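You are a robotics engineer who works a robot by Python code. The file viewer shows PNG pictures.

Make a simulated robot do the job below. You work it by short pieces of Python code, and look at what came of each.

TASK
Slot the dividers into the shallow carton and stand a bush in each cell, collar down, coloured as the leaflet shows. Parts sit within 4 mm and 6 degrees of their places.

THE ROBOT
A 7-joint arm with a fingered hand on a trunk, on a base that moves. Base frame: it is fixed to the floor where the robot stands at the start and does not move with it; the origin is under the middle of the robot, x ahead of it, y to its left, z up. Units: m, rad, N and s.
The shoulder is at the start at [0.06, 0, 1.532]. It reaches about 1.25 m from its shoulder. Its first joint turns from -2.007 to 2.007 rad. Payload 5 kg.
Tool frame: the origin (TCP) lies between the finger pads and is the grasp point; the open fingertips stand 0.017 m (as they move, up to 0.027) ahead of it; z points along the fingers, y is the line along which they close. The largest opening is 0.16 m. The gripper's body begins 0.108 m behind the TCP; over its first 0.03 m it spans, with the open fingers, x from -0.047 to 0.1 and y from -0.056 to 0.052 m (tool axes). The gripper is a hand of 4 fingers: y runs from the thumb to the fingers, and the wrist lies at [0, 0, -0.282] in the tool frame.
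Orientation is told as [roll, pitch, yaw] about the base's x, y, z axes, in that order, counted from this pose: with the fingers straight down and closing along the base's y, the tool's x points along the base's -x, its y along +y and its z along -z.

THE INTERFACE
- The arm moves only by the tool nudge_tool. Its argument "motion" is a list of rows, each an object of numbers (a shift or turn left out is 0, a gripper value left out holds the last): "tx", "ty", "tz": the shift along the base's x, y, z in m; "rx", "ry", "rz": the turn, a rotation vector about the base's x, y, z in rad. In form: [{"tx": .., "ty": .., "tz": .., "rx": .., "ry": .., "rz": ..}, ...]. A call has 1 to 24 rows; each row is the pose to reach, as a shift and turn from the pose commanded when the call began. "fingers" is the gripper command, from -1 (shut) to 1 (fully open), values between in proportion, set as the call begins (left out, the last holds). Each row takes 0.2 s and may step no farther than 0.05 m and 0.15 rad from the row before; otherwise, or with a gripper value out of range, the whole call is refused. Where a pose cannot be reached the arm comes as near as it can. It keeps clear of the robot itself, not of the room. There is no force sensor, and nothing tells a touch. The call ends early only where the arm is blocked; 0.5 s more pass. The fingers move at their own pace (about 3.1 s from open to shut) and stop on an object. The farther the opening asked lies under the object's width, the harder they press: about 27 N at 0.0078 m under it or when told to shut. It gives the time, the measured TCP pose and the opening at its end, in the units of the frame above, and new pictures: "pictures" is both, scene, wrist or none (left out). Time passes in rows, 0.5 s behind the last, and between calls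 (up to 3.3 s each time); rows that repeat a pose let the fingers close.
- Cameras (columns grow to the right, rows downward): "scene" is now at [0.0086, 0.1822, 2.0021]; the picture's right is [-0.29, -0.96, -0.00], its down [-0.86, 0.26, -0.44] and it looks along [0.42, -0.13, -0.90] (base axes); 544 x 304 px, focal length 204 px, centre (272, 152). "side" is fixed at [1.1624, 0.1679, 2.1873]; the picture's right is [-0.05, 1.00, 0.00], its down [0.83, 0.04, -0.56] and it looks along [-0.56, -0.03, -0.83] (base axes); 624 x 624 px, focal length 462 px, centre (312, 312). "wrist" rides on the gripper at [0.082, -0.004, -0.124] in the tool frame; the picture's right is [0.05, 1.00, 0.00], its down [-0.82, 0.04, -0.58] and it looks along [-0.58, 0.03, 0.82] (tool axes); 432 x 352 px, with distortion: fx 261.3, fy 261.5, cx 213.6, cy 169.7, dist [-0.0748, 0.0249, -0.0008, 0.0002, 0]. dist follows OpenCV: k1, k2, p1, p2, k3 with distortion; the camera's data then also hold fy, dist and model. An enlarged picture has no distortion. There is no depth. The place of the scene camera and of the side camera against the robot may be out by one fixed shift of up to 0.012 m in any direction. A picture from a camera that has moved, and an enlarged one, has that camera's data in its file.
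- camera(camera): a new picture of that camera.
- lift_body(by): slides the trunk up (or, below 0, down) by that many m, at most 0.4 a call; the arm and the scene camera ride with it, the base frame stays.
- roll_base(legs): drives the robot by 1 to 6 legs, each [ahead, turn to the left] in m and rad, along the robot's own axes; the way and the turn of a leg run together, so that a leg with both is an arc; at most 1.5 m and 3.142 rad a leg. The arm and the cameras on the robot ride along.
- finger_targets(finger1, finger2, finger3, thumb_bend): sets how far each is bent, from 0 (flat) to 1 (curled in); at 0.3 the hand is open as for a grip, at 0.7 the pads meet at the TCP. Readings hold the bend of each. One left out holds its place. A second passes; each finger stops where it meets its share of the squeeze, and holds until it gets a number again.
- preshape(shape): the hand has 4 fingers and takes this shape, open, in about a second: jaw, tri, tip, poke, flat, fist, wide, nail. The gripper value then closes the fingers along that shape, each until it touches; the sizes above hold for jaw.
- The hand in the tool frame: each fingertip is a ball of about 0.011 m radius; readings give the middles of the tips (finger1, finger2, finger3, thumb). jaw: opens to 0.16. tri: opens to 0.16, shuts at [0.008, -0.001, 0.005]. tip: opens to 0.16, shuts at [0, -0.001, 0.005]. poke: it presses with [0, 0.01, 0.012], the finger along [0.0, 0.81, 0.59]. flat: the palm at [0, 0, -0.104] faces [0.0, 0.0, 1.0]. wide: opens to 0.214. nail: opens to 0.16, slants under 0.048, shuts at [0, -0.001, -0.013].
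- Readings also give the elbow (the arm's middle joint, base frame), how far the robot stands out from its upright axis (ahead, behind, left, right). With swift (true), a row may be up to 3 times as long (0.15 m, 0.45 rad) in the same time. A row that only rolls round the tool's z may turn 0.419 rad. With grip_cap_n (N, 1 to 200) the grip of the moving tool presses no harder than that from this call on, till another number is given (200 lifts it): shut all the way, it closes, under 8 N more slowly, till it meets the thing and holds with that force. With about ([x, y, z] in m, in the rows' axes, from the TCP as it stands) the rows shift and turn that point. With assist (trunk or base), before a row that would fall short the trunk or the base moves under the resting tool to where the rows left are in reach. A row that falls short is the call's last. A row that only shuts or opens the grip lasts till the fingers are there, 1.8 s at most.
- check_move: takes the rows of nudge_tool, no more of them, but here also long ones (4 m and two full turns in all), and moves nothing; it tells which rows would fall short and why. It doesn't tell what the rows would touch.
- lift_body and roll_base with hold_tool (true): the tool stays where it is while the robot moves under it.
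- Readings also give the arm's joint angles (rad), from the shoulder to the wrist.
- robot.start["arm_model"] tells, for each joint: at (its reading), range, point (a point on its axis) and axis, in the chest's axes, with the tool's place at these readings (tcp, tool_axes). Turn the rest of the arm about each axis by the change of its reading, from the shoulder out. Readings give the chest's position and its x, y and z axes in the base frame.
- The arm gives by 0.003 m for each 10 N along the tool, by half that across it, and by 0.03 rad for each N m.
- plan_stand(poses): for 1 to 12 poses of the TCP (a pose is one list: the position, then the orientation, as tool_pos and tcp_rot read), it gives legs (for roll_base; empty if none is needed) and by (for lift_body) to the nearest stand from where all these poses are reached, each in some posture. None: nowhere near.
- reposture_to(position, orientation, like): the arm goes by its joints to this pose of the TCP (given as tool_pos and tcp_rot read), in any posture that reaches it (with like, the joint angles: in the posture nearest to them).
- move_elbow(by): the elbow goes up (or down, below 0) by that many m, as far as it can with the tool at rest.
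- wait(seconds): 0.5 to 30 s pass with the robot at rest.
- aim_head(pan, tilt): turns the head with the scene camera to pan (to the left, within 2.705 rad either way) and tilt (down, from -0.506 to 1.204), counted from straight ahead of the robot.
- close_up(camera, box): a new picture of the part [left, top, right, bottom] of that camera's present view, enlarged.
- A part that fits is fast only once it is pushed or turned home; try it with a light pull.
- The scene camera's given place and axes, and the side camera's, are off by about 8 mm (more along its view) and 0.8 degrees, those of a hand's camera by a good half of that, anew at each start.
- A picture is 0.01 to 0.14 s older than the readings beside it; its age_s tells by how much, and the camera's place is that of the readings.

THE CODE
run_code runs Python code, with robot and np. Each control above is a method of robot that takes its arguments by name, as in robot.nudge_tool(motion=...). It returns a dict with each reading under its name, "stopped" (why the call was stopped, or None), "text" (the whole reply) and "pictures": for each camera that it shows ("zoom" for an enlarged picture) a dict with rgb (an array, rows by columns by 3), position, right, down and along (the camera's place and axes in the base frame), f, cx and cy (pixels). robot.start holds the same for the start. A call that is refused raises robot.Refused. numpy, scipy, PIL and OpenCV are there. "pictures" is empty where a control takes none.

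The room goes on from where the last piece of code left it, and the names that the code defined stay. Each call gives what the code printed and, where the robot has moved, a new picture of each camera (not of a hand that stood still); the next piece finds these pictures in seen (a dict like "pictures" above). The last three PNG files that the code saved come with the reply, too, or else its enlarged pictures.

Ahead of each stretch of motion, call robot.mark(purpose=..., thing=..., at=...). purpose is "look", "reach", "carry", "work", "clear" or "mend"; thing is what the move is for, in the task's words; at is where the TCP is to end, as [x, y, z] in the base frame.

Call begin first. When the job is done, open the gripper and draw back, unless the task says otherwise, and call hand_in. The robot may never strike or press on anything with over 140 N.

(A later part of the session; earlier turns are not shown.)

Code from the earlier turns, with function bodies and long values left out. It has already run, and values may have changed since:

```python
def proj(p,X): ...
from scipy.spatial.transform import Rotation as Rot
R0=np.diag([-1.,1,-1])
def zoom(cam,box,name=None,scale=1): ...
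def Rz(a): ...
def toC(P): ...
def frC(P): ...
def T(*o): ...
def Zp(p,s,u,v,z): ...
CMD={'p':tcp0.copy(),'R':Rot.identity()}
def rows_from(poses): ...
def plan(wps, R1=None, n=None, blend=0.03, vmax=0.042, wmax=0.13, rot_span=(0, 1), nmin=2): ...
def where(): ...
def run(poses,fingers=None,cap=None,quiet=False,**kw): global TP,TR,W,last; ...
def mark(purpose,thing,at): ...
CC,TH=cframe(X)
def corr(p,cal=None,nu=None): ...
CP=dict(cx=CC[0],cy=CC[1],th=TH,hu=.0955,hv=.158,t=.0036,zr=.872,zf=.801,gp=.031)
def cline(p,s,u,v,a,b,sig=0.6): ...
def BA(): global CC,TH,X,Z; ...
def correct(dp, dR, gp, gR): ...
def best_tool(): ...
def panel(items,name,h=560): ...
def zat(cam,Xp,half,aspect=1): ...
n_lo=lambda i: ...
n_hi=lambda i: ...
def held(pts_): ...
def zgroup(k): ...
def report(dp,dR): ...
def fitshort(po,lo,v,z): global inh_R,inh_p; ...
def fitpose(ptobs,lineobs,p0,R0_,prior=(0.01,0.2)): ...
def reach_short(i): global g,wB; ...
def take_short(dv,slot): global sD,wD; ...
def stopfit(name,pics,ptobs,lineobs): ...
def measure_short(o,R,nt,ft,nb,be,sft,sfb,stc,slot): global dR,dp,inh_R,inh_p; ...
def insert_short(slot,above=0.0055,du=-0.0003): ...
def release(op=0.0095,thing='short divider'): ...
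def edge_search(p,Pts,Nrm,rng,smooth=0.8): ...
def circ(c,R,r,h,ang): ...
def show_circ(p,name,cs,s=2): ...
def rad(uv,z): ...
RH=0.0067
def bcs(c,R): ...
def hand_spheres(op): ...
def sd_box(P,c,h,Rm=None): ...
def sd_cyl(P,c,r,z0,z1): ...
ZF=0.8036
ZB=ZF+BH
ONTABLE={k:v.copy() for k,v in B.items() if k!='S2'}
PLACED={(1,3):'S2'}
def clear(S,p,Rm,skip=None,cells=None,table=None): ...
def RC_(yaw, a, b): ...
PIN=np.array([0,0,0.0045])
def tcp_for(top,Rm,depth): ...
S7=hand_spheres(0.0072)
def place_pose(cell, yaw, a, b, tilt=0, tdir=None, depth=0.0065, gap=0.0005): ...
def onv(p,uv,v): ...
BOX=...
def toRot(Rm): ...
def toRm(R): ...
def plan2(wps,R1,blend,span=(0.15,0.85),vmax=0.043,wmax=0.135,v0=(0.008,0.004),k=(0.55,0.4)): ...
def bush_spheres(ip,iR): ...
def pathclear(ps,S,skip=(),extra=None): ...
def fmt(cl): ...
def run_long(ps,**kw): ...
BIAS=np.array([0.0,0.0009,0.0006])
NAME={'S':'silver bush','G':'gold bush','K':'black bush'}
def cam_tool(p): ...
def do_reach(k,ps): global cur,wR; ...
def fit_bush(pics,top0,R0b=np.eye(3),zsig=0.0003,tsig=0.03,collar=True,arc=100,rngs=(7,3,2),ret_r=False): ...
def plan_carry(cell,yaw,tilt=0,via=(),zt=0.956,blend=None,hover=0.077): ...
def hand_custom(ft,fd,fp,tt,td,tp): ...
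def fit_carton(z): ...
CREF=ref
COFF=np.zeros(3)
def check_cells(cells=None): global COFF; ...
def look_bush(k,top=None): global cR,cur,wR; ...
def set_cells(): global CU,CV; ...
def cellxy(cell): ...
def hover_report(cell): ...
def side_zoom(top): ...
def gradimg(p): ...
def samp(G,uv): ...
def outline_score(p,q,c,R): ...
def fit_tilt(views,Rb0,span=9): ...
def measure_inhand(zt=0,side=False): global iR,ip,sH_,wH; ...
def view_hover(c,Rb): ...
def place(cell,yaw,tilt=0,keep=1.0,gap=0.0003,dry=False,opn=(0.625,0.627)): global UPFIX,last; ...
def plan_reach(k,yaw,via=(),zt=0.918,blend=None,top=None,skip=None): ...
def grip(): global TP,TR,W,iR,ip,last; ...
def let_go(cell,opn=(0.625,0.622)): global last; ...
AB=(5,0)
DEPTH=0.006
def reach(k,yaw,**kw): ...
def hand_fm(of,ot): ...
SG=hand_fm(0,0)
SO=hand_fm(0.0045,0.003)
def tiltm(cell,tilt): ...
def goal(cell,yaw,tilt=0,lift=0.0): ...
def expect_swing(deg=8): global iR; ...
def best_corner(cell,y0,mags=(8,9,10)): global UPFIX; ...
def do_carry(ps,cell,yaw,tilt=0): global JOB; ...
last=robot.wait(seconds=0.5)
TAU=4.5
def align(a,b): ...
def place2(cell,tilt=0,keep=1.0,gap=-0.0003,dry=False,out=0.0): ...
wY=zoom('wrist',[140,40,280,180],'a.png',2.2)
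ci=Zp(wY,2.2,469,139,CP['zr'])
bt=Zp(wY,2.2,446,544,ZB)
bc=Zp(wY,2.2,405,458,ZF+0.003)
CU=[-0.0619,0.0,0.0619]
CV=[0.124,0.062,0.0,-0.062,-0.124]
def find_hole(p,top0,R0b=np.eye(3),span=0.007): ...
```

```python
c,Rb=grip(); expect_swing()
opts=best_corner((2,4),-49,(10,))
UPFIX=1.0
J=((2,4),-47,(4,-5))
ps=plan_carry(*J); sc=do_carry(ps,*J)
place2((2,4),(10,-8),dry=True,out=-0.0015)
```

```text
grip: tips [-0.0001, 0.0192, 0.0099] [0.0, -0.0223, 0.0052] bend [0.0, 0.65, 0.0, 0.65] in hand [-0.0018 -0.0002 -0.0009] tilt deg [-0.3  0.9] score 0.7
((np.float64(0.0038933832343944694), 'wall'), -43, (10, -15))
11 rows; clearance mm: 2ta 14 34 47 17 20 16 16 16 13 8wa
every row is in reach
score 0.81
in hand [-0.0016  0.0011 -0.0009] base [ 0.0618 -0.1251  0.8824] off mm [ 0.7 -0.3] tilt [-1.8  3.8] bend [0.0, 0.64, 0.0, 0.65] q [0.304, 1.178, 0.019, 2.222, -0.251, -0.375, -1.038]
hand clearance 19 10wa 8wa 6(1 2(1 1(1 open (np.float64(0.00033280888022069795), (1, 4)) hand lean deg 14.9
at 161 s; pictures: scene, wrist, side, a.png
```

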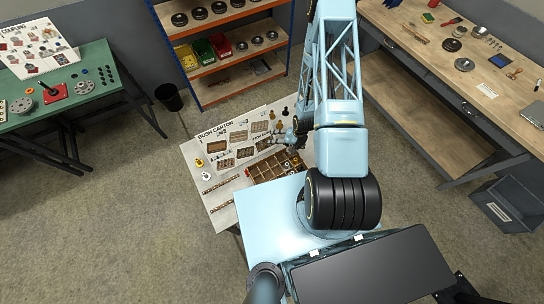

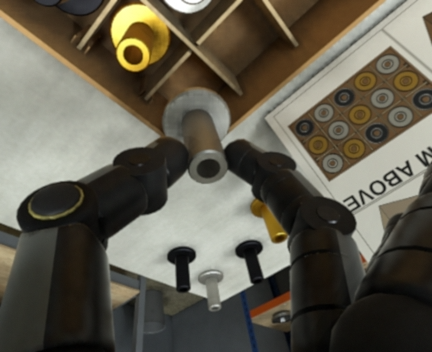

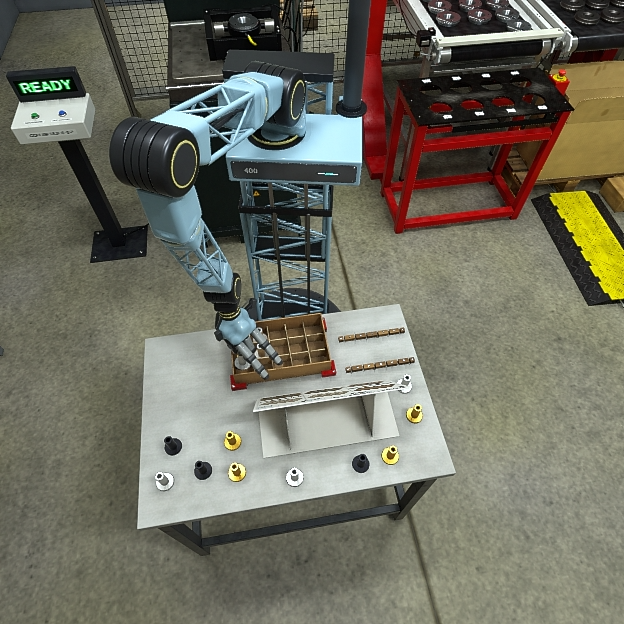

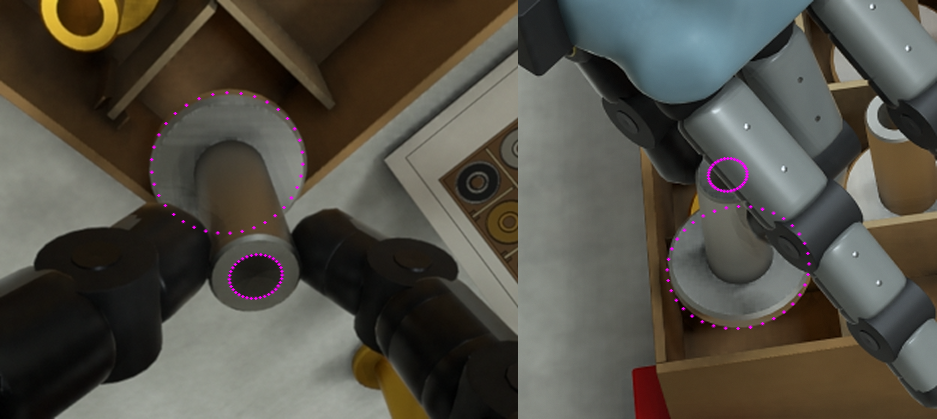

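```python
for t in[(9,-15),(9,-20),(10,-15),(10,-22),(8,-15),(9,-8)]:
    print(t,end=' '); place2((2,4),t,dry=True,out=0.0)
```

```text
(9, -15) hand clearance 18 9wa 7wa 6wa 3wa 2wa open (np.float64(0.0017071029654704903), 'wall') hand lean deg 13.3
(9, -20) hand clearance 18 9wa 7wa 7wa 4wa 3wa open (np.float64(0.0022590689818914253), 'wall') hand lean deg 12.7
(10, -15) hand clearance 18 9wa 8wa 7wa 4(1 3(1 open (np.float64(0.002238701069260958), (1, 4)) hand lean deg 14.1
(10, -22) hand clearance 18 9wa 8wa 8wa 5(1 4(1 open (np.float64(0.003199185098243233), 'wall') hand lean deg 13.2
(8, -15) hand clearance 18 9wa 6wa 5wa 2wa 1wa open (np.float64(0.0010398371027833184), 'wall') hand lean deg 12.5
(9, -8) hand clearance 18 9wa 7wa 5wa 2wa 1wa open (np.float64(0.0008894664390430781), 'wall') hand lean deg 14.0
at 161 s; pictures: none, as the robot has not moved
```

```python
off=place2((2,4),(10,-20),out=0.0)
```

```text
hand clearance 18 9wa 8wa 7wa 4(1 4(1 open (np.float64(0.0029089969201172962), (1, 4)) hand lean deg 13.5
set down: base z 0.8071 off mm [-0.8 -0.7] bend [0.0, 0.64, 0.0, 0.65]
released: top off mm [-1.3  3.2] score 1.08 tips [0.0001, 0.0259, 0.0066] [0.0001, -0.0305, 0.0044]
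at 164 s; pictures: scene, wrist, side, b.png
```

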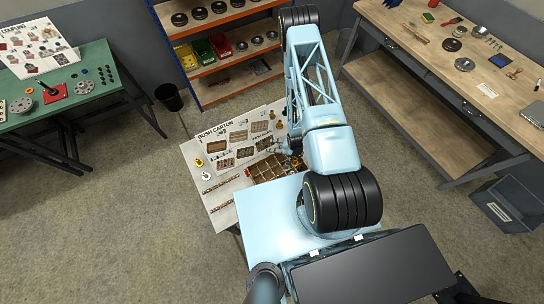

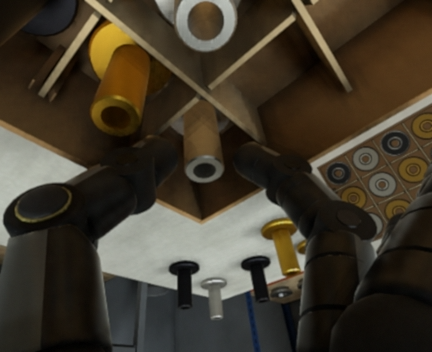

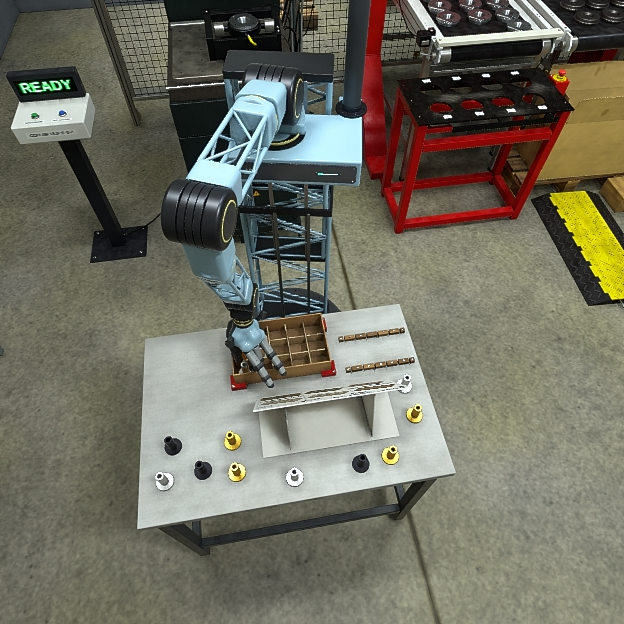

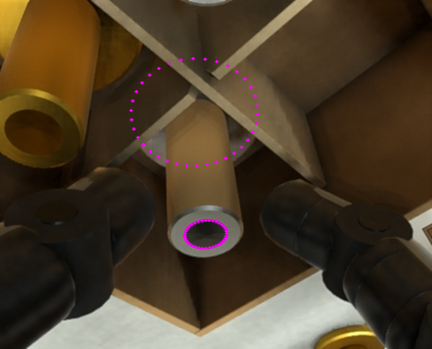

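```python
wY=zoom('wrist',[140,110,270,240],'a.png',2.0)
sY=zoom('side',[222,340,272,390],'b.png',1.0)
```

```text
at 164 s; pictures: a.png, b.png
```

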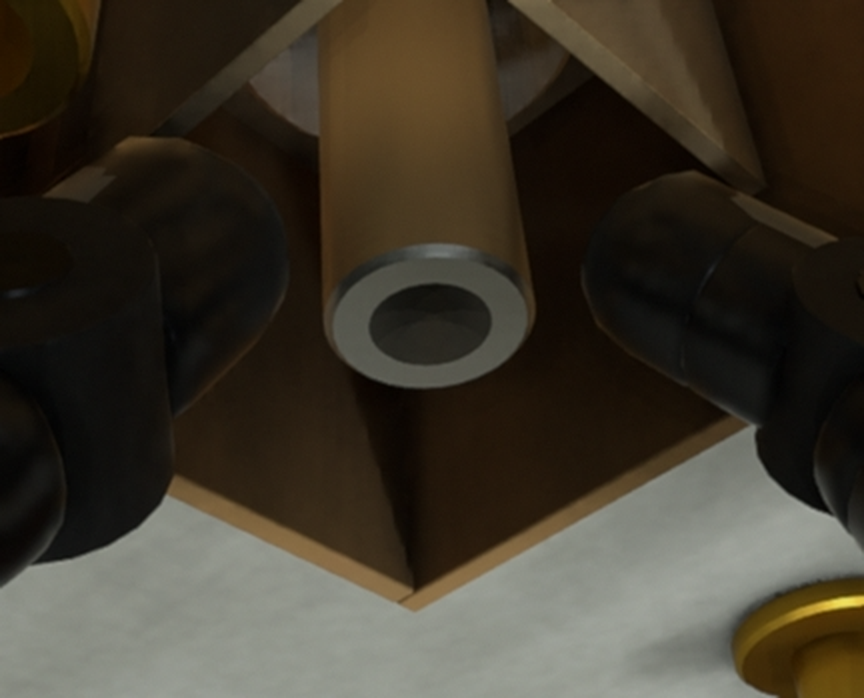

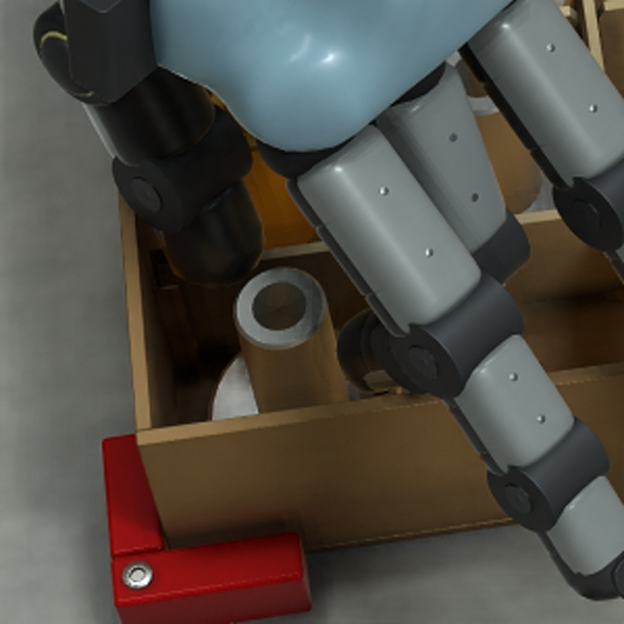

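```python
ci=Zp(wY,2,414,591,CP['zr']); bt=Zp(wY,2,430,324,ZB); print('wrist',ci,bt,bt[:2]-ci[:2])
ci2=Zp(sY,1,151,430,CP['zr']); bt2=Zp(sY,1,279,306,ZB); print('side',ci2,bt2,bt2[:2]-ci2[:2])
c3=T((wY,2,414,591),(sY,1,151,430)); b3=T((wY,2,430,324),(sY,1,279,306)); print(c3,b3,b3[0]-c3[0])
```

```text
wrist [ 0.0936 -0.1574  0.8754] [ 0.0595 -0.1214  0.8705] [-0.0341  0.036 ]
side [ 0.0908 -0.1544  0.8754] [ 0.0583 -0.12    0.8705] [-0.0325  0.0344]
(array([ 0.0914, -0.1547,  0.8772]), array([0.0006, 0.0006])) (array([ 0.0587, -0.1203,  0.8716]), array([0.0004, 0.0004])) [-0.0327  0.0344 -0.0057]
at 164 s; pictures: none, as the robot has not moved
```

```python
o,R=best_tool(); Rm=toRm(CMD['R']); top=np.r_[cellxy((2,4))+[-0.0032,0.0047],ZB]; print('top',top,'tool',toC(o),'cmd',toC(CMD['p']))
print('stem point 7 mm down, in tool:',Rm.T@(top-[0,0,.007]-toC(o)), 'tips',last['fingertips'][1],last['fingertips'][3])
Sop=hand_fm(0.0064,0.0077)
BOXsave=BOX
def shifted_clear(S,p,Rm,cell):
    q=p.copy(); q[:2]-=cellxy(cell)-[CU[cell[0]],CV[cell[1]]]; return clear(S,q,Rm,cell)
print('now',shifted_clear(Sop,toC(o),Rm,(2,4)))
for xo in(0,-0.0015,-0.003):
    for dyaw in(0,3,6):
        R2=Rz(np.radians(dyaw))@Rm; p=top-[0,0,0.0055]-R2@np.array([xo,-0.0005,0.006])
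        print(xo,dyaw,'move',((p-toC(o))*1000).round(1),'open',shifted_clear(Sop,p,R2,(2,4)),'shut',shifted_clear(SG,p,R2,(2,4))[:2])
```

```text
top [ 0.0579 -0.1201  0.8705] tool [ 0.0532 -0.1147  0.8715] cmd [ 0.0537 -0.1143  0.8717]
stem point 7 mm down, in tool: [-0.0053 -0.0012  0.0092] tips [0.0001, 0.0259, 0.0066] [0.0001, -0.0305, 0.0044]
now (np.float64(0.0006977112302816628), 'wall', 97)
0 0 move [ 3.7 -4.5 -0.6] open (np.float64(-0.003204144234720612), 'wall', 76) shut (np.float64(0.0014606042903707837), 'wall')
0 3 move [ 3.7 -4.5 -0.6] open (np.float64(-0.004701671243911732), 'wall', 76) shut (np.float64(0.0008691119363322718), 'wall')
0 6 move [ 3.6 -4.6 -0.6] open (np.float64(-0.006095027759390845), 'wall', 76) shut (np.float64(-0.0002609524098513387), 'wall')
-0.0015 0 move [ 2.7 -3.4 -0.9] open (np.float64(-0.002255663660589621), 'wall', 76) shut (np.float64(0.0016072112001501646), 'wall')
-0.0015 3 move [ 2.6 -3.5 -0.9] open (np.float64(-0.0038345168885877672), 'wall', 76) shut (np.float64(0.001439495098766512), 'wall')
-0.0015 6 move [ 2.5 -3.6 -0.9] open (np.float64(-0.005323735594868295), 'wall', 76) shut (np.float64(0.0005791414379909231), 'wall')
-0.003 0 move [ 1.7 -2.4 -1.2] open (np.float64(-0.0012777080498374734), 'wall', 76) shut (np.float64(0.0012923123185761762), 'wall')
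-0.003 3 move [ 1.6 -2.5 -1.2] open (np.float64(-0.00292928376697733), 'wall', 76) shut (np.float64(0.0012923123185761762), 'wall')
-0.003 6 move [ 1.4 -2.7 -1.2] open (np.float64(-0.004501496123379937), 'wall', 76) shut (np.float64(0.0012923123185761762), 'wall')
at 164 s; pictures: none, as the robot has not moved
```

```python
Sop=hand_fm(0.005,0.004); out=[]
for xo in(-0.002,):
  for dyaw in(-9,-6,-3,0):
    for db in(-4,0,4,8):
      for da in(-3,0,3):
        R2=Rz(np.radians(dyaw))@Rm@Rot.from_euler('y',db,degrees=True).as_matrix()@Rot.from_euler('x',da,degrees=True).as_matrix(); p=top-[0,0,0.0055]-R2@np.array([xo,-0.0003,0.006])
        out.append((shifted_clear(Sop,p,R2,(2,4)),dyaw,db,da,((p-toC(o))*1000).round(1),R2[:,2].round(2)))
out.sort(key=lambda t:-t[0][0])
for t in out[:6]: print(t)
print(Rm[:,2],Rm[:,1])
```

```text
((np.float64(0.0025553704707326954), 'wall', 76), 0, -4, 3, array([ 2.2, -2.7, -1.3]), array([ 0.23, -0.17, -0.96]))
((np.float64(0.0017927933065875132), 'wall', 76), 0, 0, 3, array([ 2.5, -3. , -1. ]), array([ 0.18, -0.12, -0.98]))
((np.float64(0.00155661955935937), 'wall', 3), -3, -4, 3, array([ 2.4, -2.6, -1.3]), array([ 0.22, -0.18, -0.96]))
((np.float64(0.0015277984560328707), 'div', 143), -3, -4, 0, array([ 2.1, -2.8, -1.3]), array([ 0.26, -0.14, -0.96]))
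((np.float64(0.0012192617334086317), 'wall', 3), -3, 0, 3, array([ 2.6, -2.9, -1. ]), array([ 0.17, -0.13, -0.98]))
((np.float64(0.0010686143001504677), 'wall', 3), -6, 0, 0, array([ 2.5, -3. , -1. ]), array([ 0.21, -0.1 , -0.97]))
[ 0.2181 -0.0813 -0.9725] [0.7083 0.6987 0.1004]
at 164 s; pictures: none, as the robot has not moved
```

```python
R2=Rm@Rot.from_euler('y',-4,degrees=True).as_matrix()@Rot.from_euler('x',3,degrees=True).as_matrix(); p=top-[0,0,0.0055]-R2@np.array([-0.002,-0.0003,0.006])
bias=(o-CMD['p'])*0.7
mark('mend','silver bush',frC(p))
last=robot.finger_targets(finger2=0.628,thumb_bend=0.637); print(last['fingertips'][1],last['fingertips'][3])
run(plan([frC(p)-bias],toRot(R2),n=3),quiet=True)
o,R=best_tool(); print(toC(o),p,'stem in tool',(Rz(TH).T@R).T@(top-[0,0,.0055]-toC(o)),last['fingertips'][1],last['fingertips'][3])
wY=zoom('wrist',[140,110,270,240]); sY=zoom('side',[222,340,272,390]); panel([(wY,[frC(top)],[]),(sY,[frC(top)],[])],'a.png',h=450)
```

```text
[0.0001, 0.0259, 0.0066] [0.0003, -0.0268, 0.0033]
[ 0.0541 -0.1167  0.8717] [ 0.0554 -0.1175  0.8702] stem in tool [-0.003   0.0001  0.0079] [-0.0003, 0.0257, 0.006] [0.0003, -0.0268, 0.0033]
at 166 s; pictures: scene, wrist, side, a.png
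```

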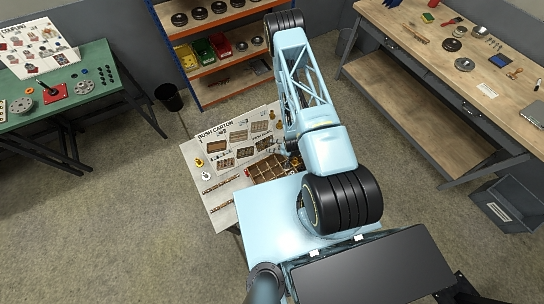

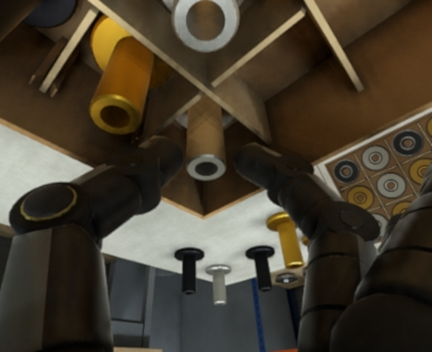

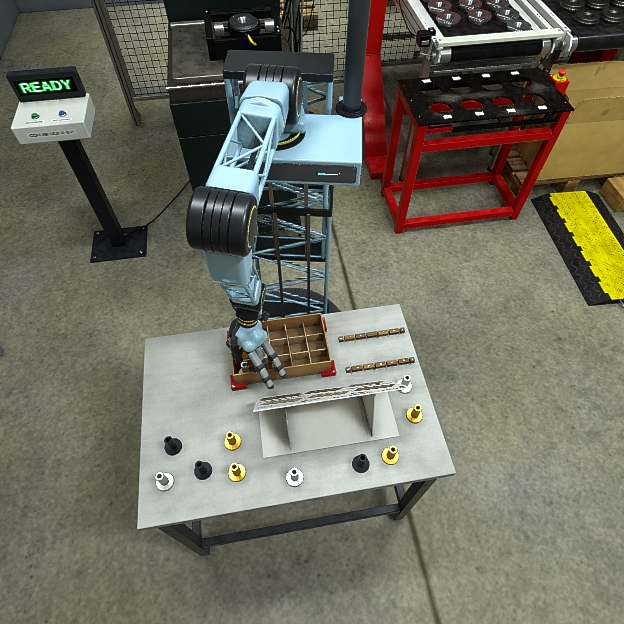

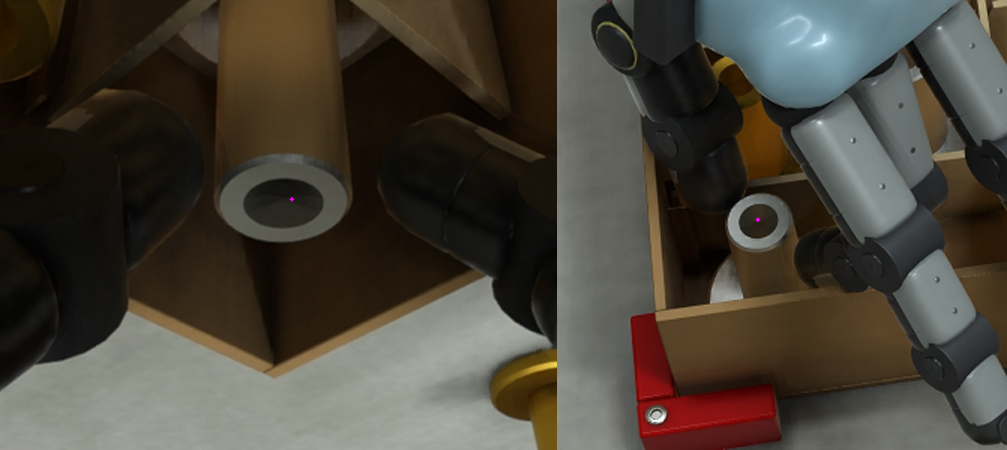

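```python
run(plan([CMD['p']+Rz(TH)@[0.0006,-0.0009,-0.0016]],n=1),quiet=True)
last=robot.finger_targets(finger2=0.70,thumb_bend=0.655); TP,TR,W=where(); print(last['fingertips'][1],last['fingertips'][3],toC(best_tool()[0]))
wY=zoom('wrist',[140,80,270,210]); sY=zoom('side',[222,340,272,390])
t1,s=find_hole(sY,frC(top)); c2,_,ql=fit_bush([sY],t1,zsig=0.00005,collar=False,rngs=(3,2)); print('side top',toC(c2),s)
t1,s=find_hole(wY,frC(top)); c3,_,ql=fit_bush([wY],t1,zsig=0.00005,collar=False,rngs=(3,2)); print('wrist top',toC(c3),s)
panel([(wY,[frC(top)],[]),(sY,[frC(top)],[])],'a.png',h=450)
```

```text
[-0.0002, 0.0199, 0.0113] [0.0001, -0.0233, 0.0044] [ 0.0553 -0.1171  0.8691]
side top [ 0.0594 -0.1197  0.8705] 1.3333324650966716
wrist top [ 0.0589 -0.1221  0.8705] 1.0243484194088317
at 168 s; pictures: scene, wrist, side, a.png
```

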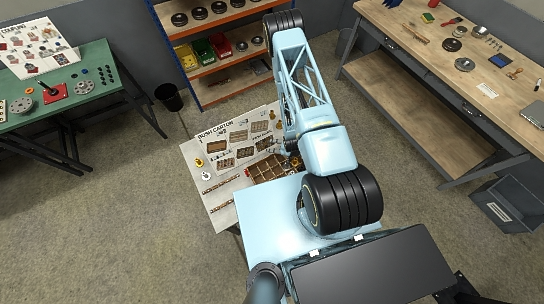

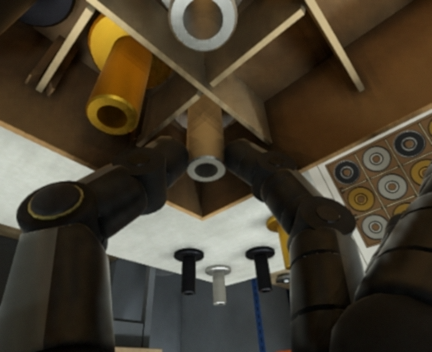

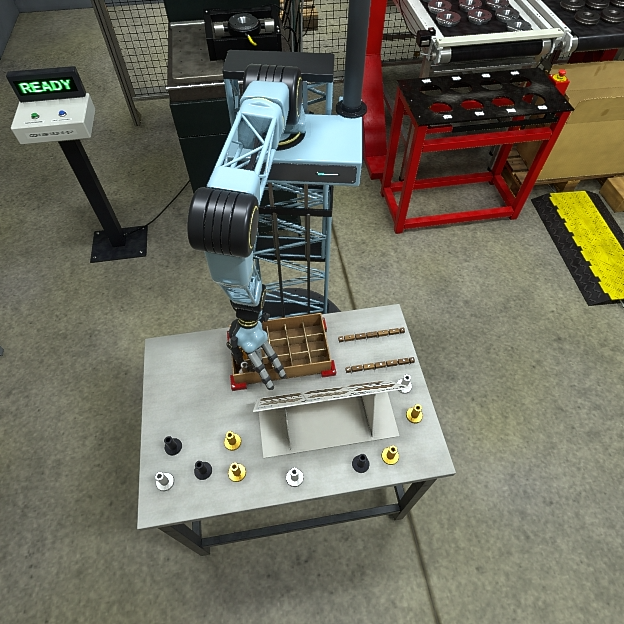

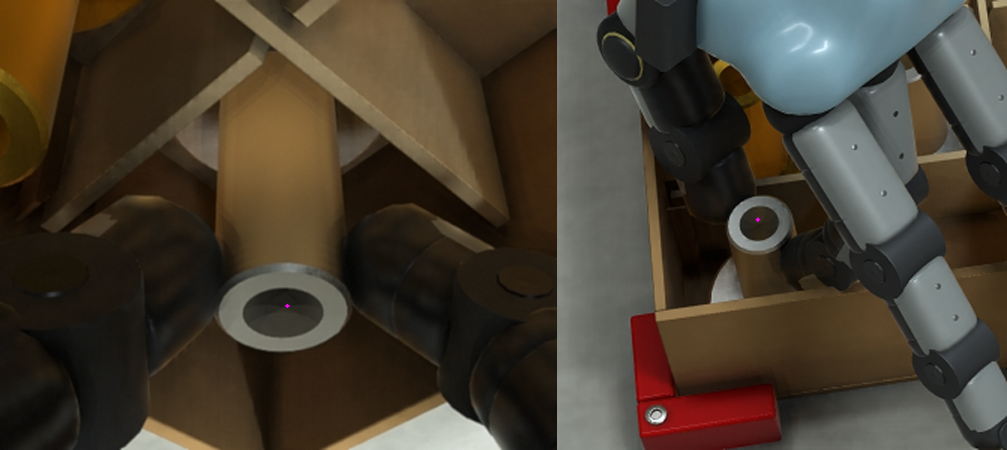

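```python
o,R=best_tool(); piv=frC([0.0588,-0.1200,ZB-0.007])-(o-CMD['p']); d=np.array([-0.003,0.0047,0]); d/=np.linalg.norm(d)
rv=Rz(TH)@np.cross([0,0,1],d)*np.radians(5.9); ps=[]
for f,dz in[(0.1,0.0025),(0.6,0.0034),(1,0.0032)]:
    D=Rot.from_rotvec(rv*f); ps.append((piv+D.apply(CMD['p']-piv)+[0,0,dz],D*CMD['R']))
print(shifted_clear(Sop,toC(ps[-1][0]+(o-CMD['p'])),toRm(ps[-1][1]),(2,4)))
run(ps,quiet=True); cur='S3'
off,wX,c=let_go((2,4),opn=(0.628,0.632))
sY=zoom('side',[222,340,272,390]); t0=frC(np.r_[cellxy((2,4)),ZB]); t1,s=find_hole(sY,t0); c2,_,ql=fit_bush([sY],t1,zsig=0.00005,collar=False,rngs=(3,2)); print('side off',(toC(c2)-toC(t0))*1000,s)
panel([(wX,[t0],[]),(sY,[t0],[])],'a.png',h=450)
```

```text
(np.float64(0.0036990597949177247), 'wall', 3)
released: top off mm [-1.3  0.9] score 1.16 tips [-0.0002, 0.0199, 0.0113] [-0.0001, -0.0261, 0.0035]
side off [-1.69    2.9265  0.0001] 1.8158876276143479
at 170 s; pictures: scene, wrist, side, a.png
```

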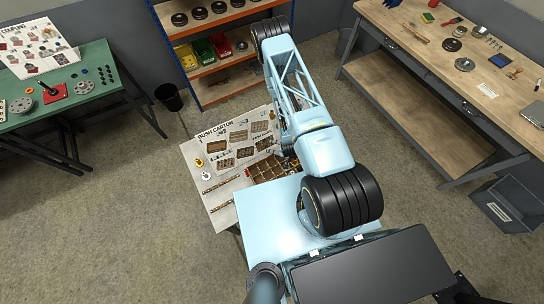

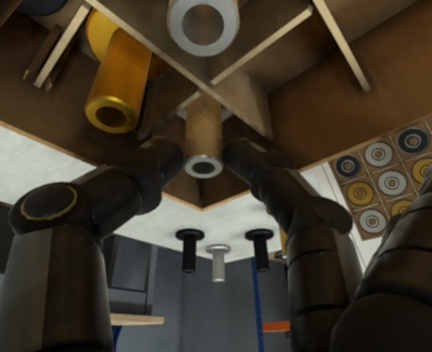

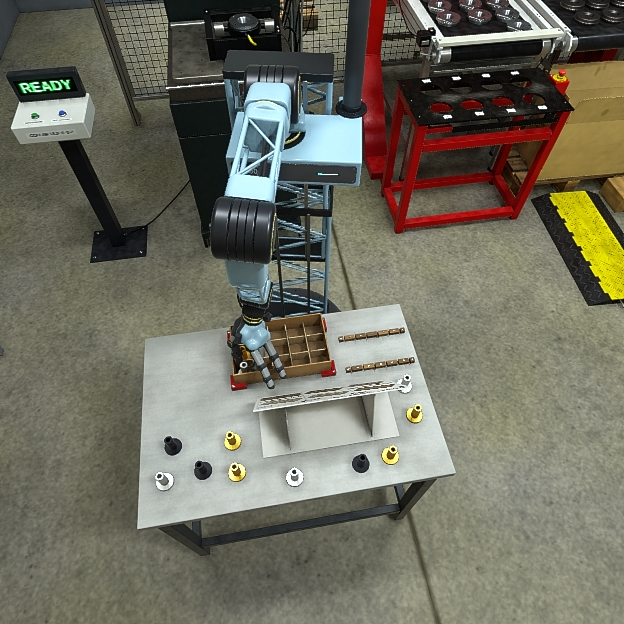

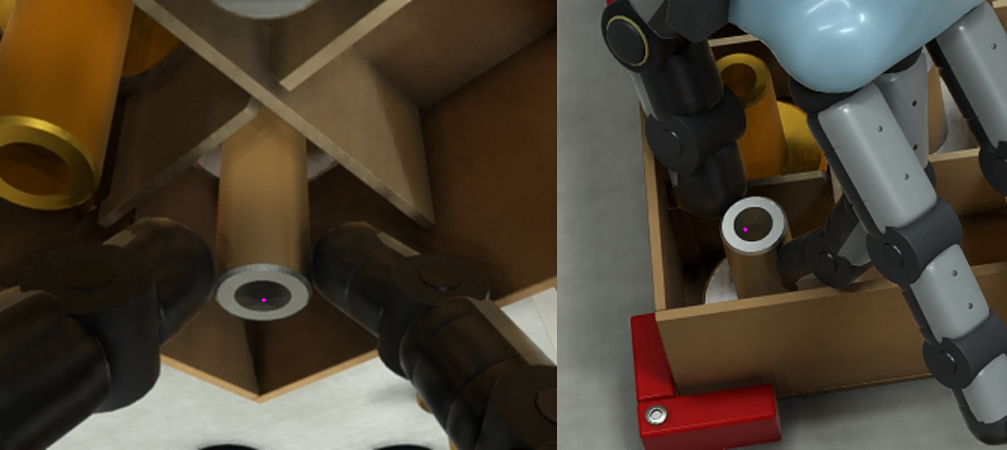

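```python
o,R=best_tool(); Rm=toRm(CMD['R']); top=toC(c2); print('top',top,'tool',toC(o),'bend',last['bend'])
Rw=Rz(TH).T@R
for nm,t in(('finger',last['fingertips'][1]),('thumb',last['fingertips'][3])): print(nm,'rel. to top',(toC(o)+Rw@t-top)*1000)
print('stem in tool',Rw.T@(top-[0,0,.006]-toC(o)),Rm[:,2],Rm[:,1])
Sn=hand_fm(0.004,0.0035); ctr=np.r_[cellxy((2,4)),ZB]
def pose_for(top,R2,xo,depth=0.0062):
    e=np.cross(R2[:,1],[0,0,1.]); e/=np.linalg.norm(e); e*=np.sign(e@R2[:,0])
    return top-[0,0,depth]-xo*e-R2@np.array([0,-0.0003,0.007])
out=[]
for dyaw in(-3,0,3,6):
  for db in(-6,0,4):
    for da in(-2,0,2):
        R2=Rz(np.radians(dyaw))@Rm@Rot.from_euler('y',db,degrees=True).as_matrix()@Rot.from_euler('x',da,degrees=True).as_matrix()
        p=pose_for(ctr+[-0.0005,0.0007,0],R2,-0.003); out.append((shifted_clear(Sn,p,R2,(2,4)),dyaw,db,da,((p-toC(o))*1000).round(1)))
out.sort(key=lambda t:-t[0][0])
for t in out[:4]: print(t)
print([t for t in out if t[1:4]==(0,0,0)])
```

```text
top [ 0.0594 -0.1218  0.8705] tool [ 0.0567 -0.1175  0.8715] bend [0.0, 0.64, 0.0, 0.63]
finger rel. to top [14.9359 15.2288 -8.7325]
thumb rel. to top [-20.3543 -14.7502  -3.0134]
stem in tool [-0.002  -0.0013  0.0083] [ 0.2793 -0.249  -0.9274] [0.719  0.6944 0.0301]
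((np.float64(0.0019249588494784555), 'wall', 3), -3, 0, -2, array([ 0. , -2.4, -0.7]))
((np.float64(0.001882792324142804), 'wall', 4), 0, 0, 2, array([ 0.2, -2.2, -0.7]))
((np.float64(0.0018462616653731074), 'wall', 70), -3, -6, -2, array([-0.4, -1.9, -1. ]))
((np.float64(0.0018380690693029656), 'wall', 142), 0, -6, 0, array([-0.4, -2. , -1. ]))
[((np.float64(0.001197844534910222), 'wall', 75), 0, 0, 0, array([ 0. , -2.4, -0.7]))]
at 170 s; pictures: none, as the robot has not moved
```

```python
out=[]
for dyaw in(-9,-6,-3,0):
  for db in(-6,-3,0,3):
    for da in(-5,):
        R2=Rz(np.radians(dyaw))@Rm@Rot.from_euler('y',db,degrees=True).as_matrix()@Rot.from_euler('x',da,degrees=True).as_matrix()
        p=pose_for(ctr+[-0.0005,0.0007,0],R2,-0.003); out.append((shifted_clear(Sn,p,R2,(2,4)),dyaw,db,da,((p-toC(o))*1000).round(1),R2))
out.sort(key=lambda t:-t[0][0])
for t in out[:4]: print(t[:5],t[5][2,1])
R2=out[0][5]; assert out[0][0][0]>0.001
p=pose_for(top,R2,-0.003); print('regrasp',shifted_clear(hand_fm(0.006,0.004),p,R2,(2,4)),(p-toC(o))*1000)
mark('mend','silver bush',frC(p))
last=robot.finger_targets(finger2=0.617); print(last['fingertips'][1],last['fingertips'][3])
bias=(o-CMD['p'])*0.7
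run(plan([frC(p)-bias],toRot(R2),n=3),quiet=True)
o,R=best_tool(); Rw=Rz(TH).T@R
sY=zoom('side',[222,340,272,390]); t1,s=find_hole(sY,frC(top)); c2,_,ql=fit_bush([sY],t1,zsig=0.00005,collar=False,rngs=(3,2)); top=toC(c2); print('top off',(top-ctr)*1000,s)
for nm,t in(('finger',last['fingertips'][1]),('thumb',last['fingertips'][3])): print(nm,'rel. to top',(toC(o)+Rw@t-top)*1000)
wY=zoom('wrist',[140,80,270,210]); panel([(wY,[frC(top)],[]),(sY,[frC(ctr)],[])],'a.png',h=400)
```

```text
((np.float64(0.0016878499858341313), 'wall', 76), -3, -6, -5, array([-0.7, -2.2, -1.1])) 0.10692617718760347
((np.float64(0.0015052225335963777), 'wall', 70), -6, 0, -5, array([-0.1, -2.5, -0.8])) 0.11076649832582977
((np.float64(0.0014325660392413364), 'wall', 97), -6, 3, -5, array([ 0.1, -2.8, -0.6])) 0.11235683595443648
((np.float64(0.001385495707762337), 'wall', 70), -6, -3, -5, array([-0.3, -2.2, -0.9])) 0.10895462332907736
regrasp (np.float64(0.001869989815365099), 'wall', 70) [-1.9318  0.0063 -1.0622]
[-0.0001, 0.0241, 0.0109] [0.0002, -0.0273, 0.0039]
top off [-1.6962  2.9271  0.0001] 1.862290171138747
finger rel. to top [16.6063 20.4187 -4.8021]
thumb rel. to top [-24.5996 -14.49    -5.7133]
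at 173 s; pictures: scene, wrist, side, a.png
```

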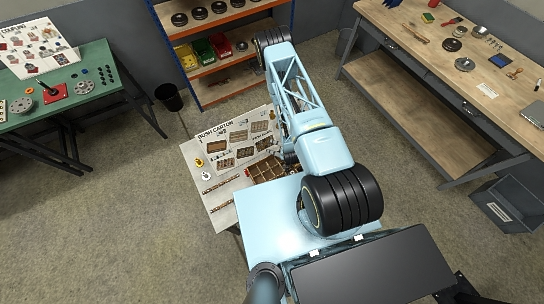

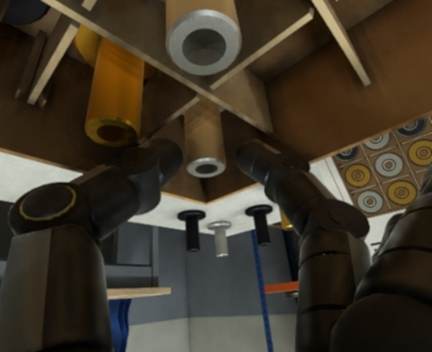

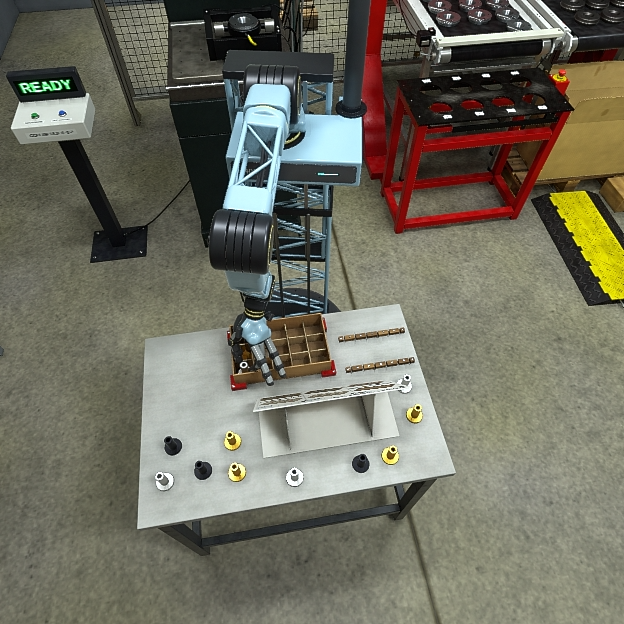

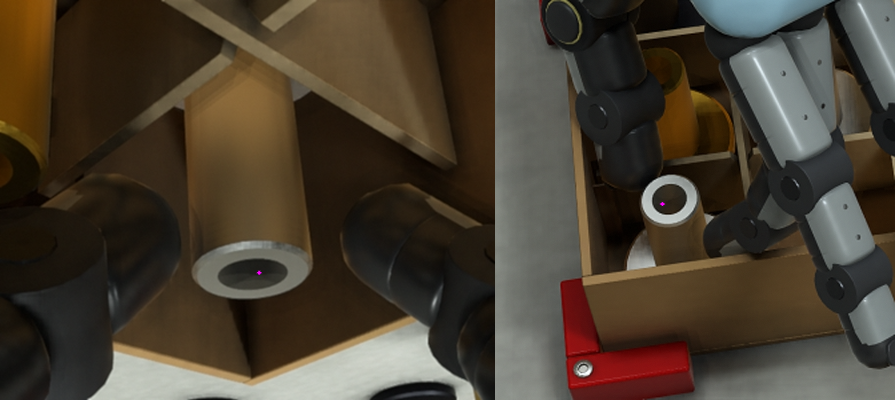

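```python
run(plan([CMD['p']+Rz(TH)@[0.0013,-0.0013,-0.0005]],n=1),quiet=True)
last=robot.finger_targets(finger2=0.70,thumb_bend=0.655); TP,TR,W=where(); print(last['fingertips'][1],last['fingertips'][3],last['bend'])
def side_top(t0,box=None):
    sY=side_zoom(frC(t0)); t1,s=find_hole(sY,frC(t0)); c2,_,ql=fit_bush([sY],t1,zsig=0.00005,collar=False,rngs=(3,2)); return toC(c2),s,sY
t,s,sY=side_top(top); print('pinched: top off',(t-ctr)*1000,s)
tp_=last['fingertips']; assert 0.036<tp_[1][1]-tp_[3][1]<0.046
p0=CMD['p'].copy(); sh=Rz(TH)@[0.0015,-0.0027,0]
run([(p0+[0,0,0.002],CMD['R']),(p0+sh*.6+[0,0,0.002],CMD['R']),(p0+sh+[0,0,0.0015],CMD['R']),(p0+sh+[0,0,0.0002],CMD['R'])],quiet=True)
t,s,sY=side_top(ctr); print('shifted: top off',(t-ctr)*1000,s)
off,wX,c=let_go((2,4),opn=(0.617,0.634))
t,s,sY=side_top(ctr); print('side off',(t-ctr)*1000,s)
panel([(wX,[frC(ctr)],[]),(sY,[frC(ctr)],[])],'a.png',h=400)
```

```text
[0.0004, 0.0209, 0.0077] [-0.0005, -0.0213, 0.004] [0.0, 0.64, 0.0, 0.65]
pinched: top off [0.0653 3.9445 0.0001] 1.8280679022226611
shifted: top off [-0.0826 -0.0454  0.    ] 1.8151119476769828
released: top off mm [ 2.2 -0.2] score 1.18 tips [-0.0001, 0.0297, 0.0086] [-0.0001, -0.0257, 0.0026]
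side off [1.8296 0.6372 0.    ] 1.8210139322675367
at 177 s; pictures: scene, wrist, side, a.png
```

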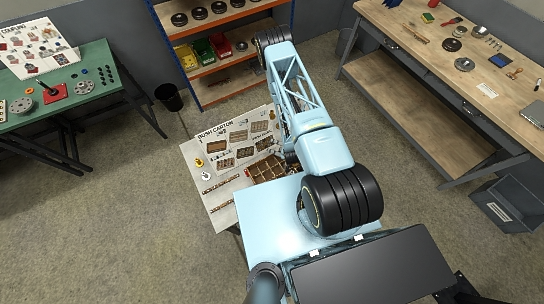

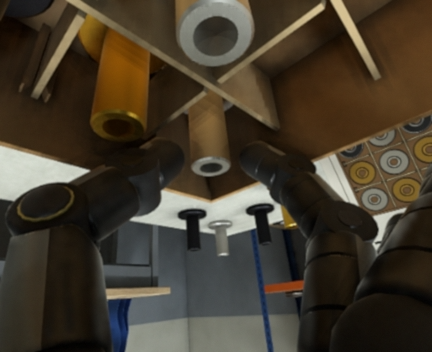

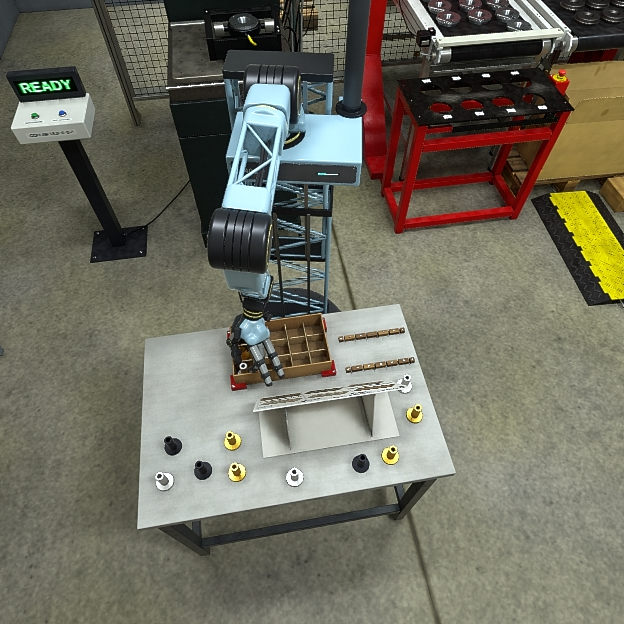

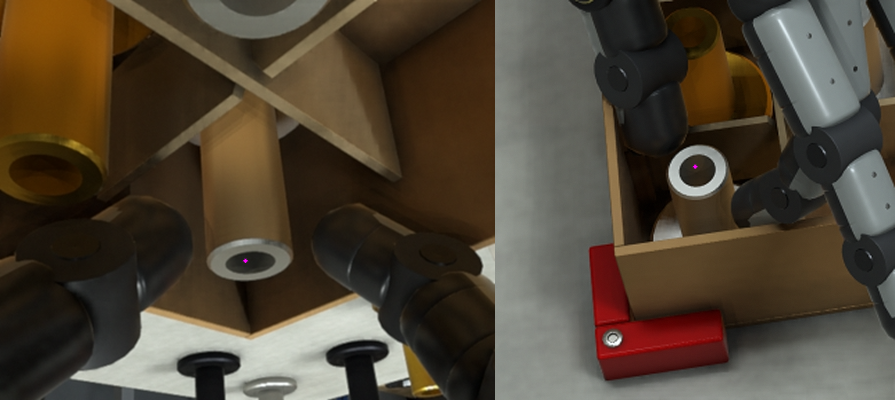

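```python
def plan_reach(k,yaw,via=(),zt=0.918,blend=None,top=None,skip=None,back=False,xo=0.0):
    Rm=RC_(yaw,*AB); e=np.cross(Rm[:,1],[0,0,1.]); e/=np.linalg.norm(e); e*=np.sign(e@Rm[:,0])
    gC=tcp_for(ONTABLE[k] if top is None else top,Rm,DEPTH)-xo*e; g=frC(gC-BIAS)
    up=np.r_[CMD['p'][:2],zt]
    if back: zax=CMD['R'].as_matrix()@R0[:,2]; up=CMD['p']+zax*(zt-CMD['p'][2])/zax[2]
    wps=[up]+[frC(v) for v in via]+[np.r_[g[:2],zt+0.008],g]
    blend=blend or [(0.022,0.03)]+[(0.08,0.08)]*len(via)+[(0.04,0.022)]
    ps=plan2(wps,toRot(Rm),blend,span=(0.035,0.04),v0=(0.009,0.004)); cl=pathclear(ps,S7,skip=(k,list(PLACED)[-1],skip))
    print(len(ps),'rows; clearance mm:',fmt(cl))
    txt=robot.check_move(motion=rows_from(ps[1::2][:23]+[ps[-1]]))['text'].split('\n')[0]; print(txt)
    assert txt.startswith('every') and min(c[0] for c in cl[1:])>0.002
    return ps
AB=(5,0)
pin=reach('K2',-3,back=True)
```

```text
16 rows; clearance mm: 0wa 4wa 16 26 22 15 21 36 57 76 79 67 56 50 46 43
every row is in reach
tool [ 0.2668 -0.3605  0.8632] cmd [ 0.2662 -0.361   0.8631] bush [ 0.2679 -0.3601  0.8652] was [ 0.2663 -0.3597  0.8652] score 0.97 fit 0.53 pinch offset (tool) [-0.0006  0.0005 -0.0002]
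[0.0002, 0.0263, 0.0058] [-0.0007, -0.0273, 0.0033] q [0.689, 1.543, 0.45, 1.194, -0.726, 0.607, -1.758]
carton moved mm,mm,deg [ 1.08 -0.16 -0.05]
cell offsets mm (u,v): {(1, 3): ([-0.9, -0.0], 0.1), (0, 3): ([-0.6, 0.7], 0.2), (1, 4): ([0.4, 1.8], 0.1), (0, 4): ([-0.7, -2.3], 0.3), (2, 4): ([-0.1, -0.0], 0.0)}
at 181 s; pictures: scene, wrist, side, a.png
```

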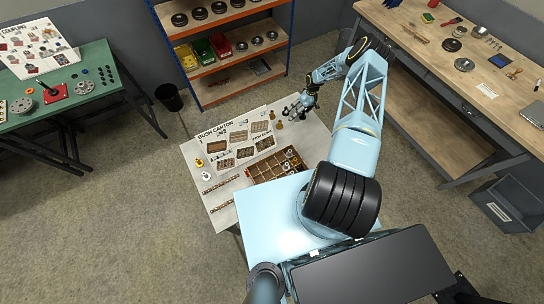

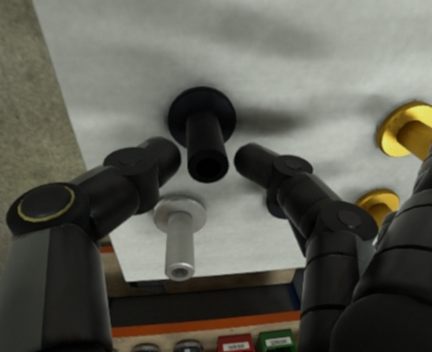

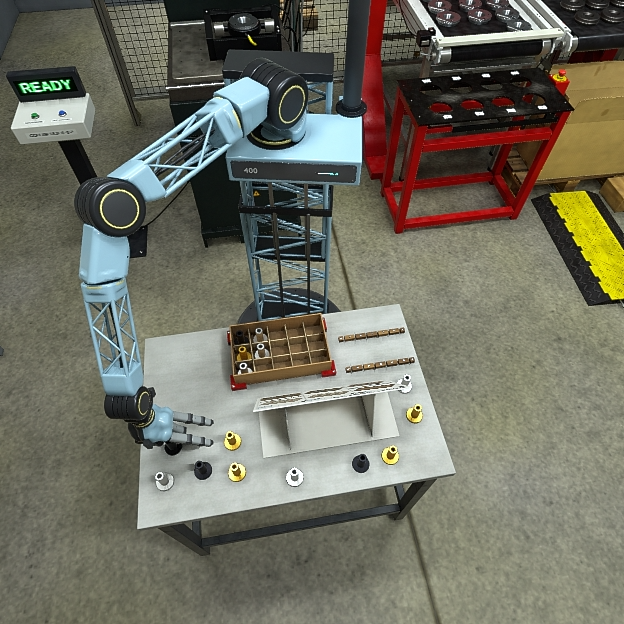

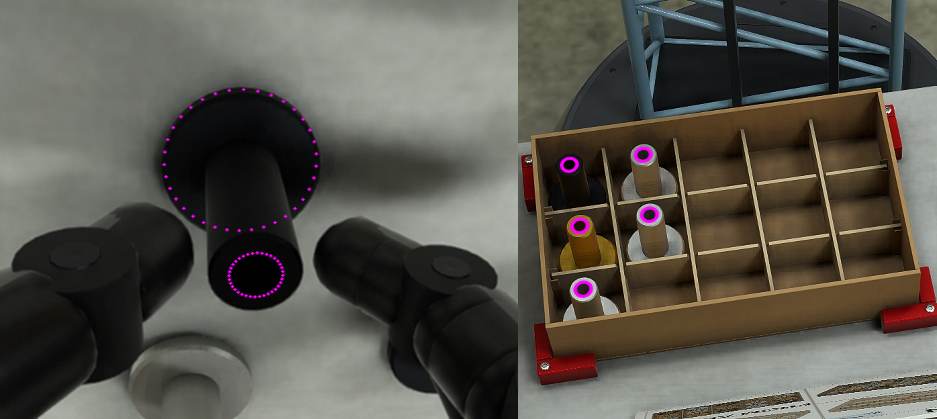

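```python
print(CU,CV,BIAS,PIN,TAU,UPFIX,AB,toC(CMD['p']))
for b in BOX: print(b[0],b[1],b[2])
```

```text
[-0.0619, 0.0, 0.0619] [0.124, 0.062, 0.0, -0.062, -0.124] [0.     0.0009 0.0006] [0.     0.     0.0045] 4.5 1.0 (5, 0) [ 0.2662 -0.361   0.8631]
wall [-0.0932  0.      0.837 ] [0.0019 0.1574 0.0384]
wall [0.0932 0.     0.837 ] [0.0019 0.1574 0.0384]
wall [ 0.     -0.1555  0.837 ] [0.095  0.0019 0.0384]
wall [0.     0.1555 0.837 ] [0.095  0.0019 0.0384]
div [-0.031  0.     0.826] [0.0015 0.152  0.0225]
div [0.031 0.    0.826] [0.0015 0.152  0.0225]
div [ 0.     -0.0924  0.826 ] [0.09   0.0015 0.0225]
div [ 0.     -0.0305  0.826 ] [0.09   0.0015 0.0225]
div [0.     0.0313 0.826 ] [0.09   0.0015 0.0225]
div [0.     0.0933 0.826 ] [0.09   0.0015 0.0225]
leaflet [0.227  0.115  0.9355] [0.004 0.211 0.152]
rack [0.04  0.327 0.807] [0.07  0.122 0.01 ]
table [0.17   0.     0.7483] [0.31 0.46 0.05]
gusset [0.279  0.2412 0.9   ] [0.026 0.003 0.11 ]
gusset [ 0.279  -0.0114  0.9   ] [0.026 0.003 0.11 ]
at 181 s; pictures: none, as the robot has not moved
```

```python
mark('reach',NAME['K'],CMD['p'])
c,Rb=grip(); expect_swing(); UPFIX=1.0
tab={k:v for k,v in ONTABLE.items() if k!=cur}
for yaw in (-30,-20,-15,-12,-6,0,6,12,15,20,30):
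    pC,Rm=goal((0,2),yaw,0,0.0003)
    print(yaw,clear(SO,pC,Rm,(0,2),None,tab)[:2],clear(SG,pC,Rm,(0,2),None,tab)[:2])
```

```text
grip: tips [0.0006, 0.0194, 0.0092] [-0.0002, -0.023, 0.0047] bend [0.0, 0.65, 0.0, 0.65] in hand [ 0.0005 -0.0001 -0.0018] tilt deg [-0.9  0. ] score 0.89
-30 (np.float64(-0.0003187001462660749), 'wall') (np.float64(-0.0018041072427592158), 'wall')
-20 (np.float64(-0.0001343349364344758), 'div') (np.float64(0.0006290353328002665), 'div')
-15 (np.float64(-0.0001343349364344758), 'div') (np.float64(0.0004951996759413081), 'div')
-12 (np.float64(-0.0001343349364344758), 'div') (np.float64(0.00045986006034029513), 'div')
-6 (np.float64(-0.0001343349364344758), 'div') (np.float64(0.00046434790804229277), 'div')
0 (np.float64(-0.0001343349364344758), 'div') (np.float64(0.0005788252715866731), 'div')
6 (np.float64(-0.0001343349364344758), 'div') (np.float64(0.0004982725597502636), 'div')
12 (np.float64(-0.0001343349364344758), 'div') (np.float64(0.0005291942611227308), 'div')
15 (np.float64(-0.0001343349364344758), 'div') (np.float64(0.0005897720637590294), 'div')
20 (np.float64(-0.0001343349364344758), 'div') (np.float64(0.0007834513168214641), 'div')
30 (np.float64(-3.093354337288393e-05), 'div') (np.float64(0.0016902271274417463), 'div')
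at 182 s; pictures: scene, wrist, side, 414_zoom.png
```

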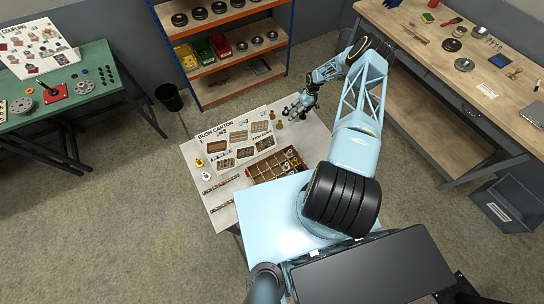

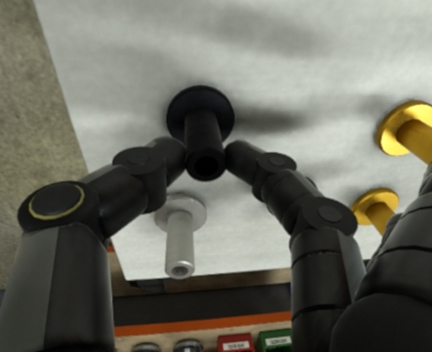

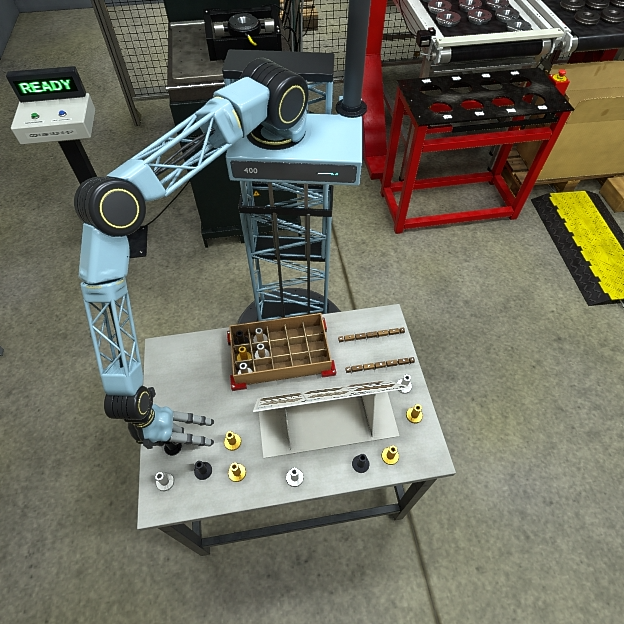

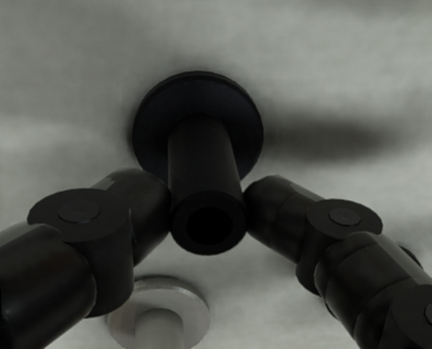

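```python
J=((0,2),-15,0); ps=plan_carry(*J); do_carry(ps,*J); place2((0,2),dry=True)
```

```text
18 rows; clearance mm: 3ta 17 39 69 90 63 42 39 27 16 16 18 21 21 22 20 13 7wa
every row is in reach
score 0.86
in hand [ 0.0011  0.0011 -0.0017] base [-0.0594  0.0021  0.8808] off mm [1.4 2.2] tilt [-1.1  0.7] bend [0.0, 0.64, 0.0, 0.65] q [0.038, 1.278, -0.075, 2.429, -0.386, -0.599, -1.269]
hand clearance 22 14 10wa 4di 1di 0di open (np.float64(-0.0007413355383885422), 'div') hand lean deg 8.1
at 186 s; pictures: scene, wrist, side, a.png
```

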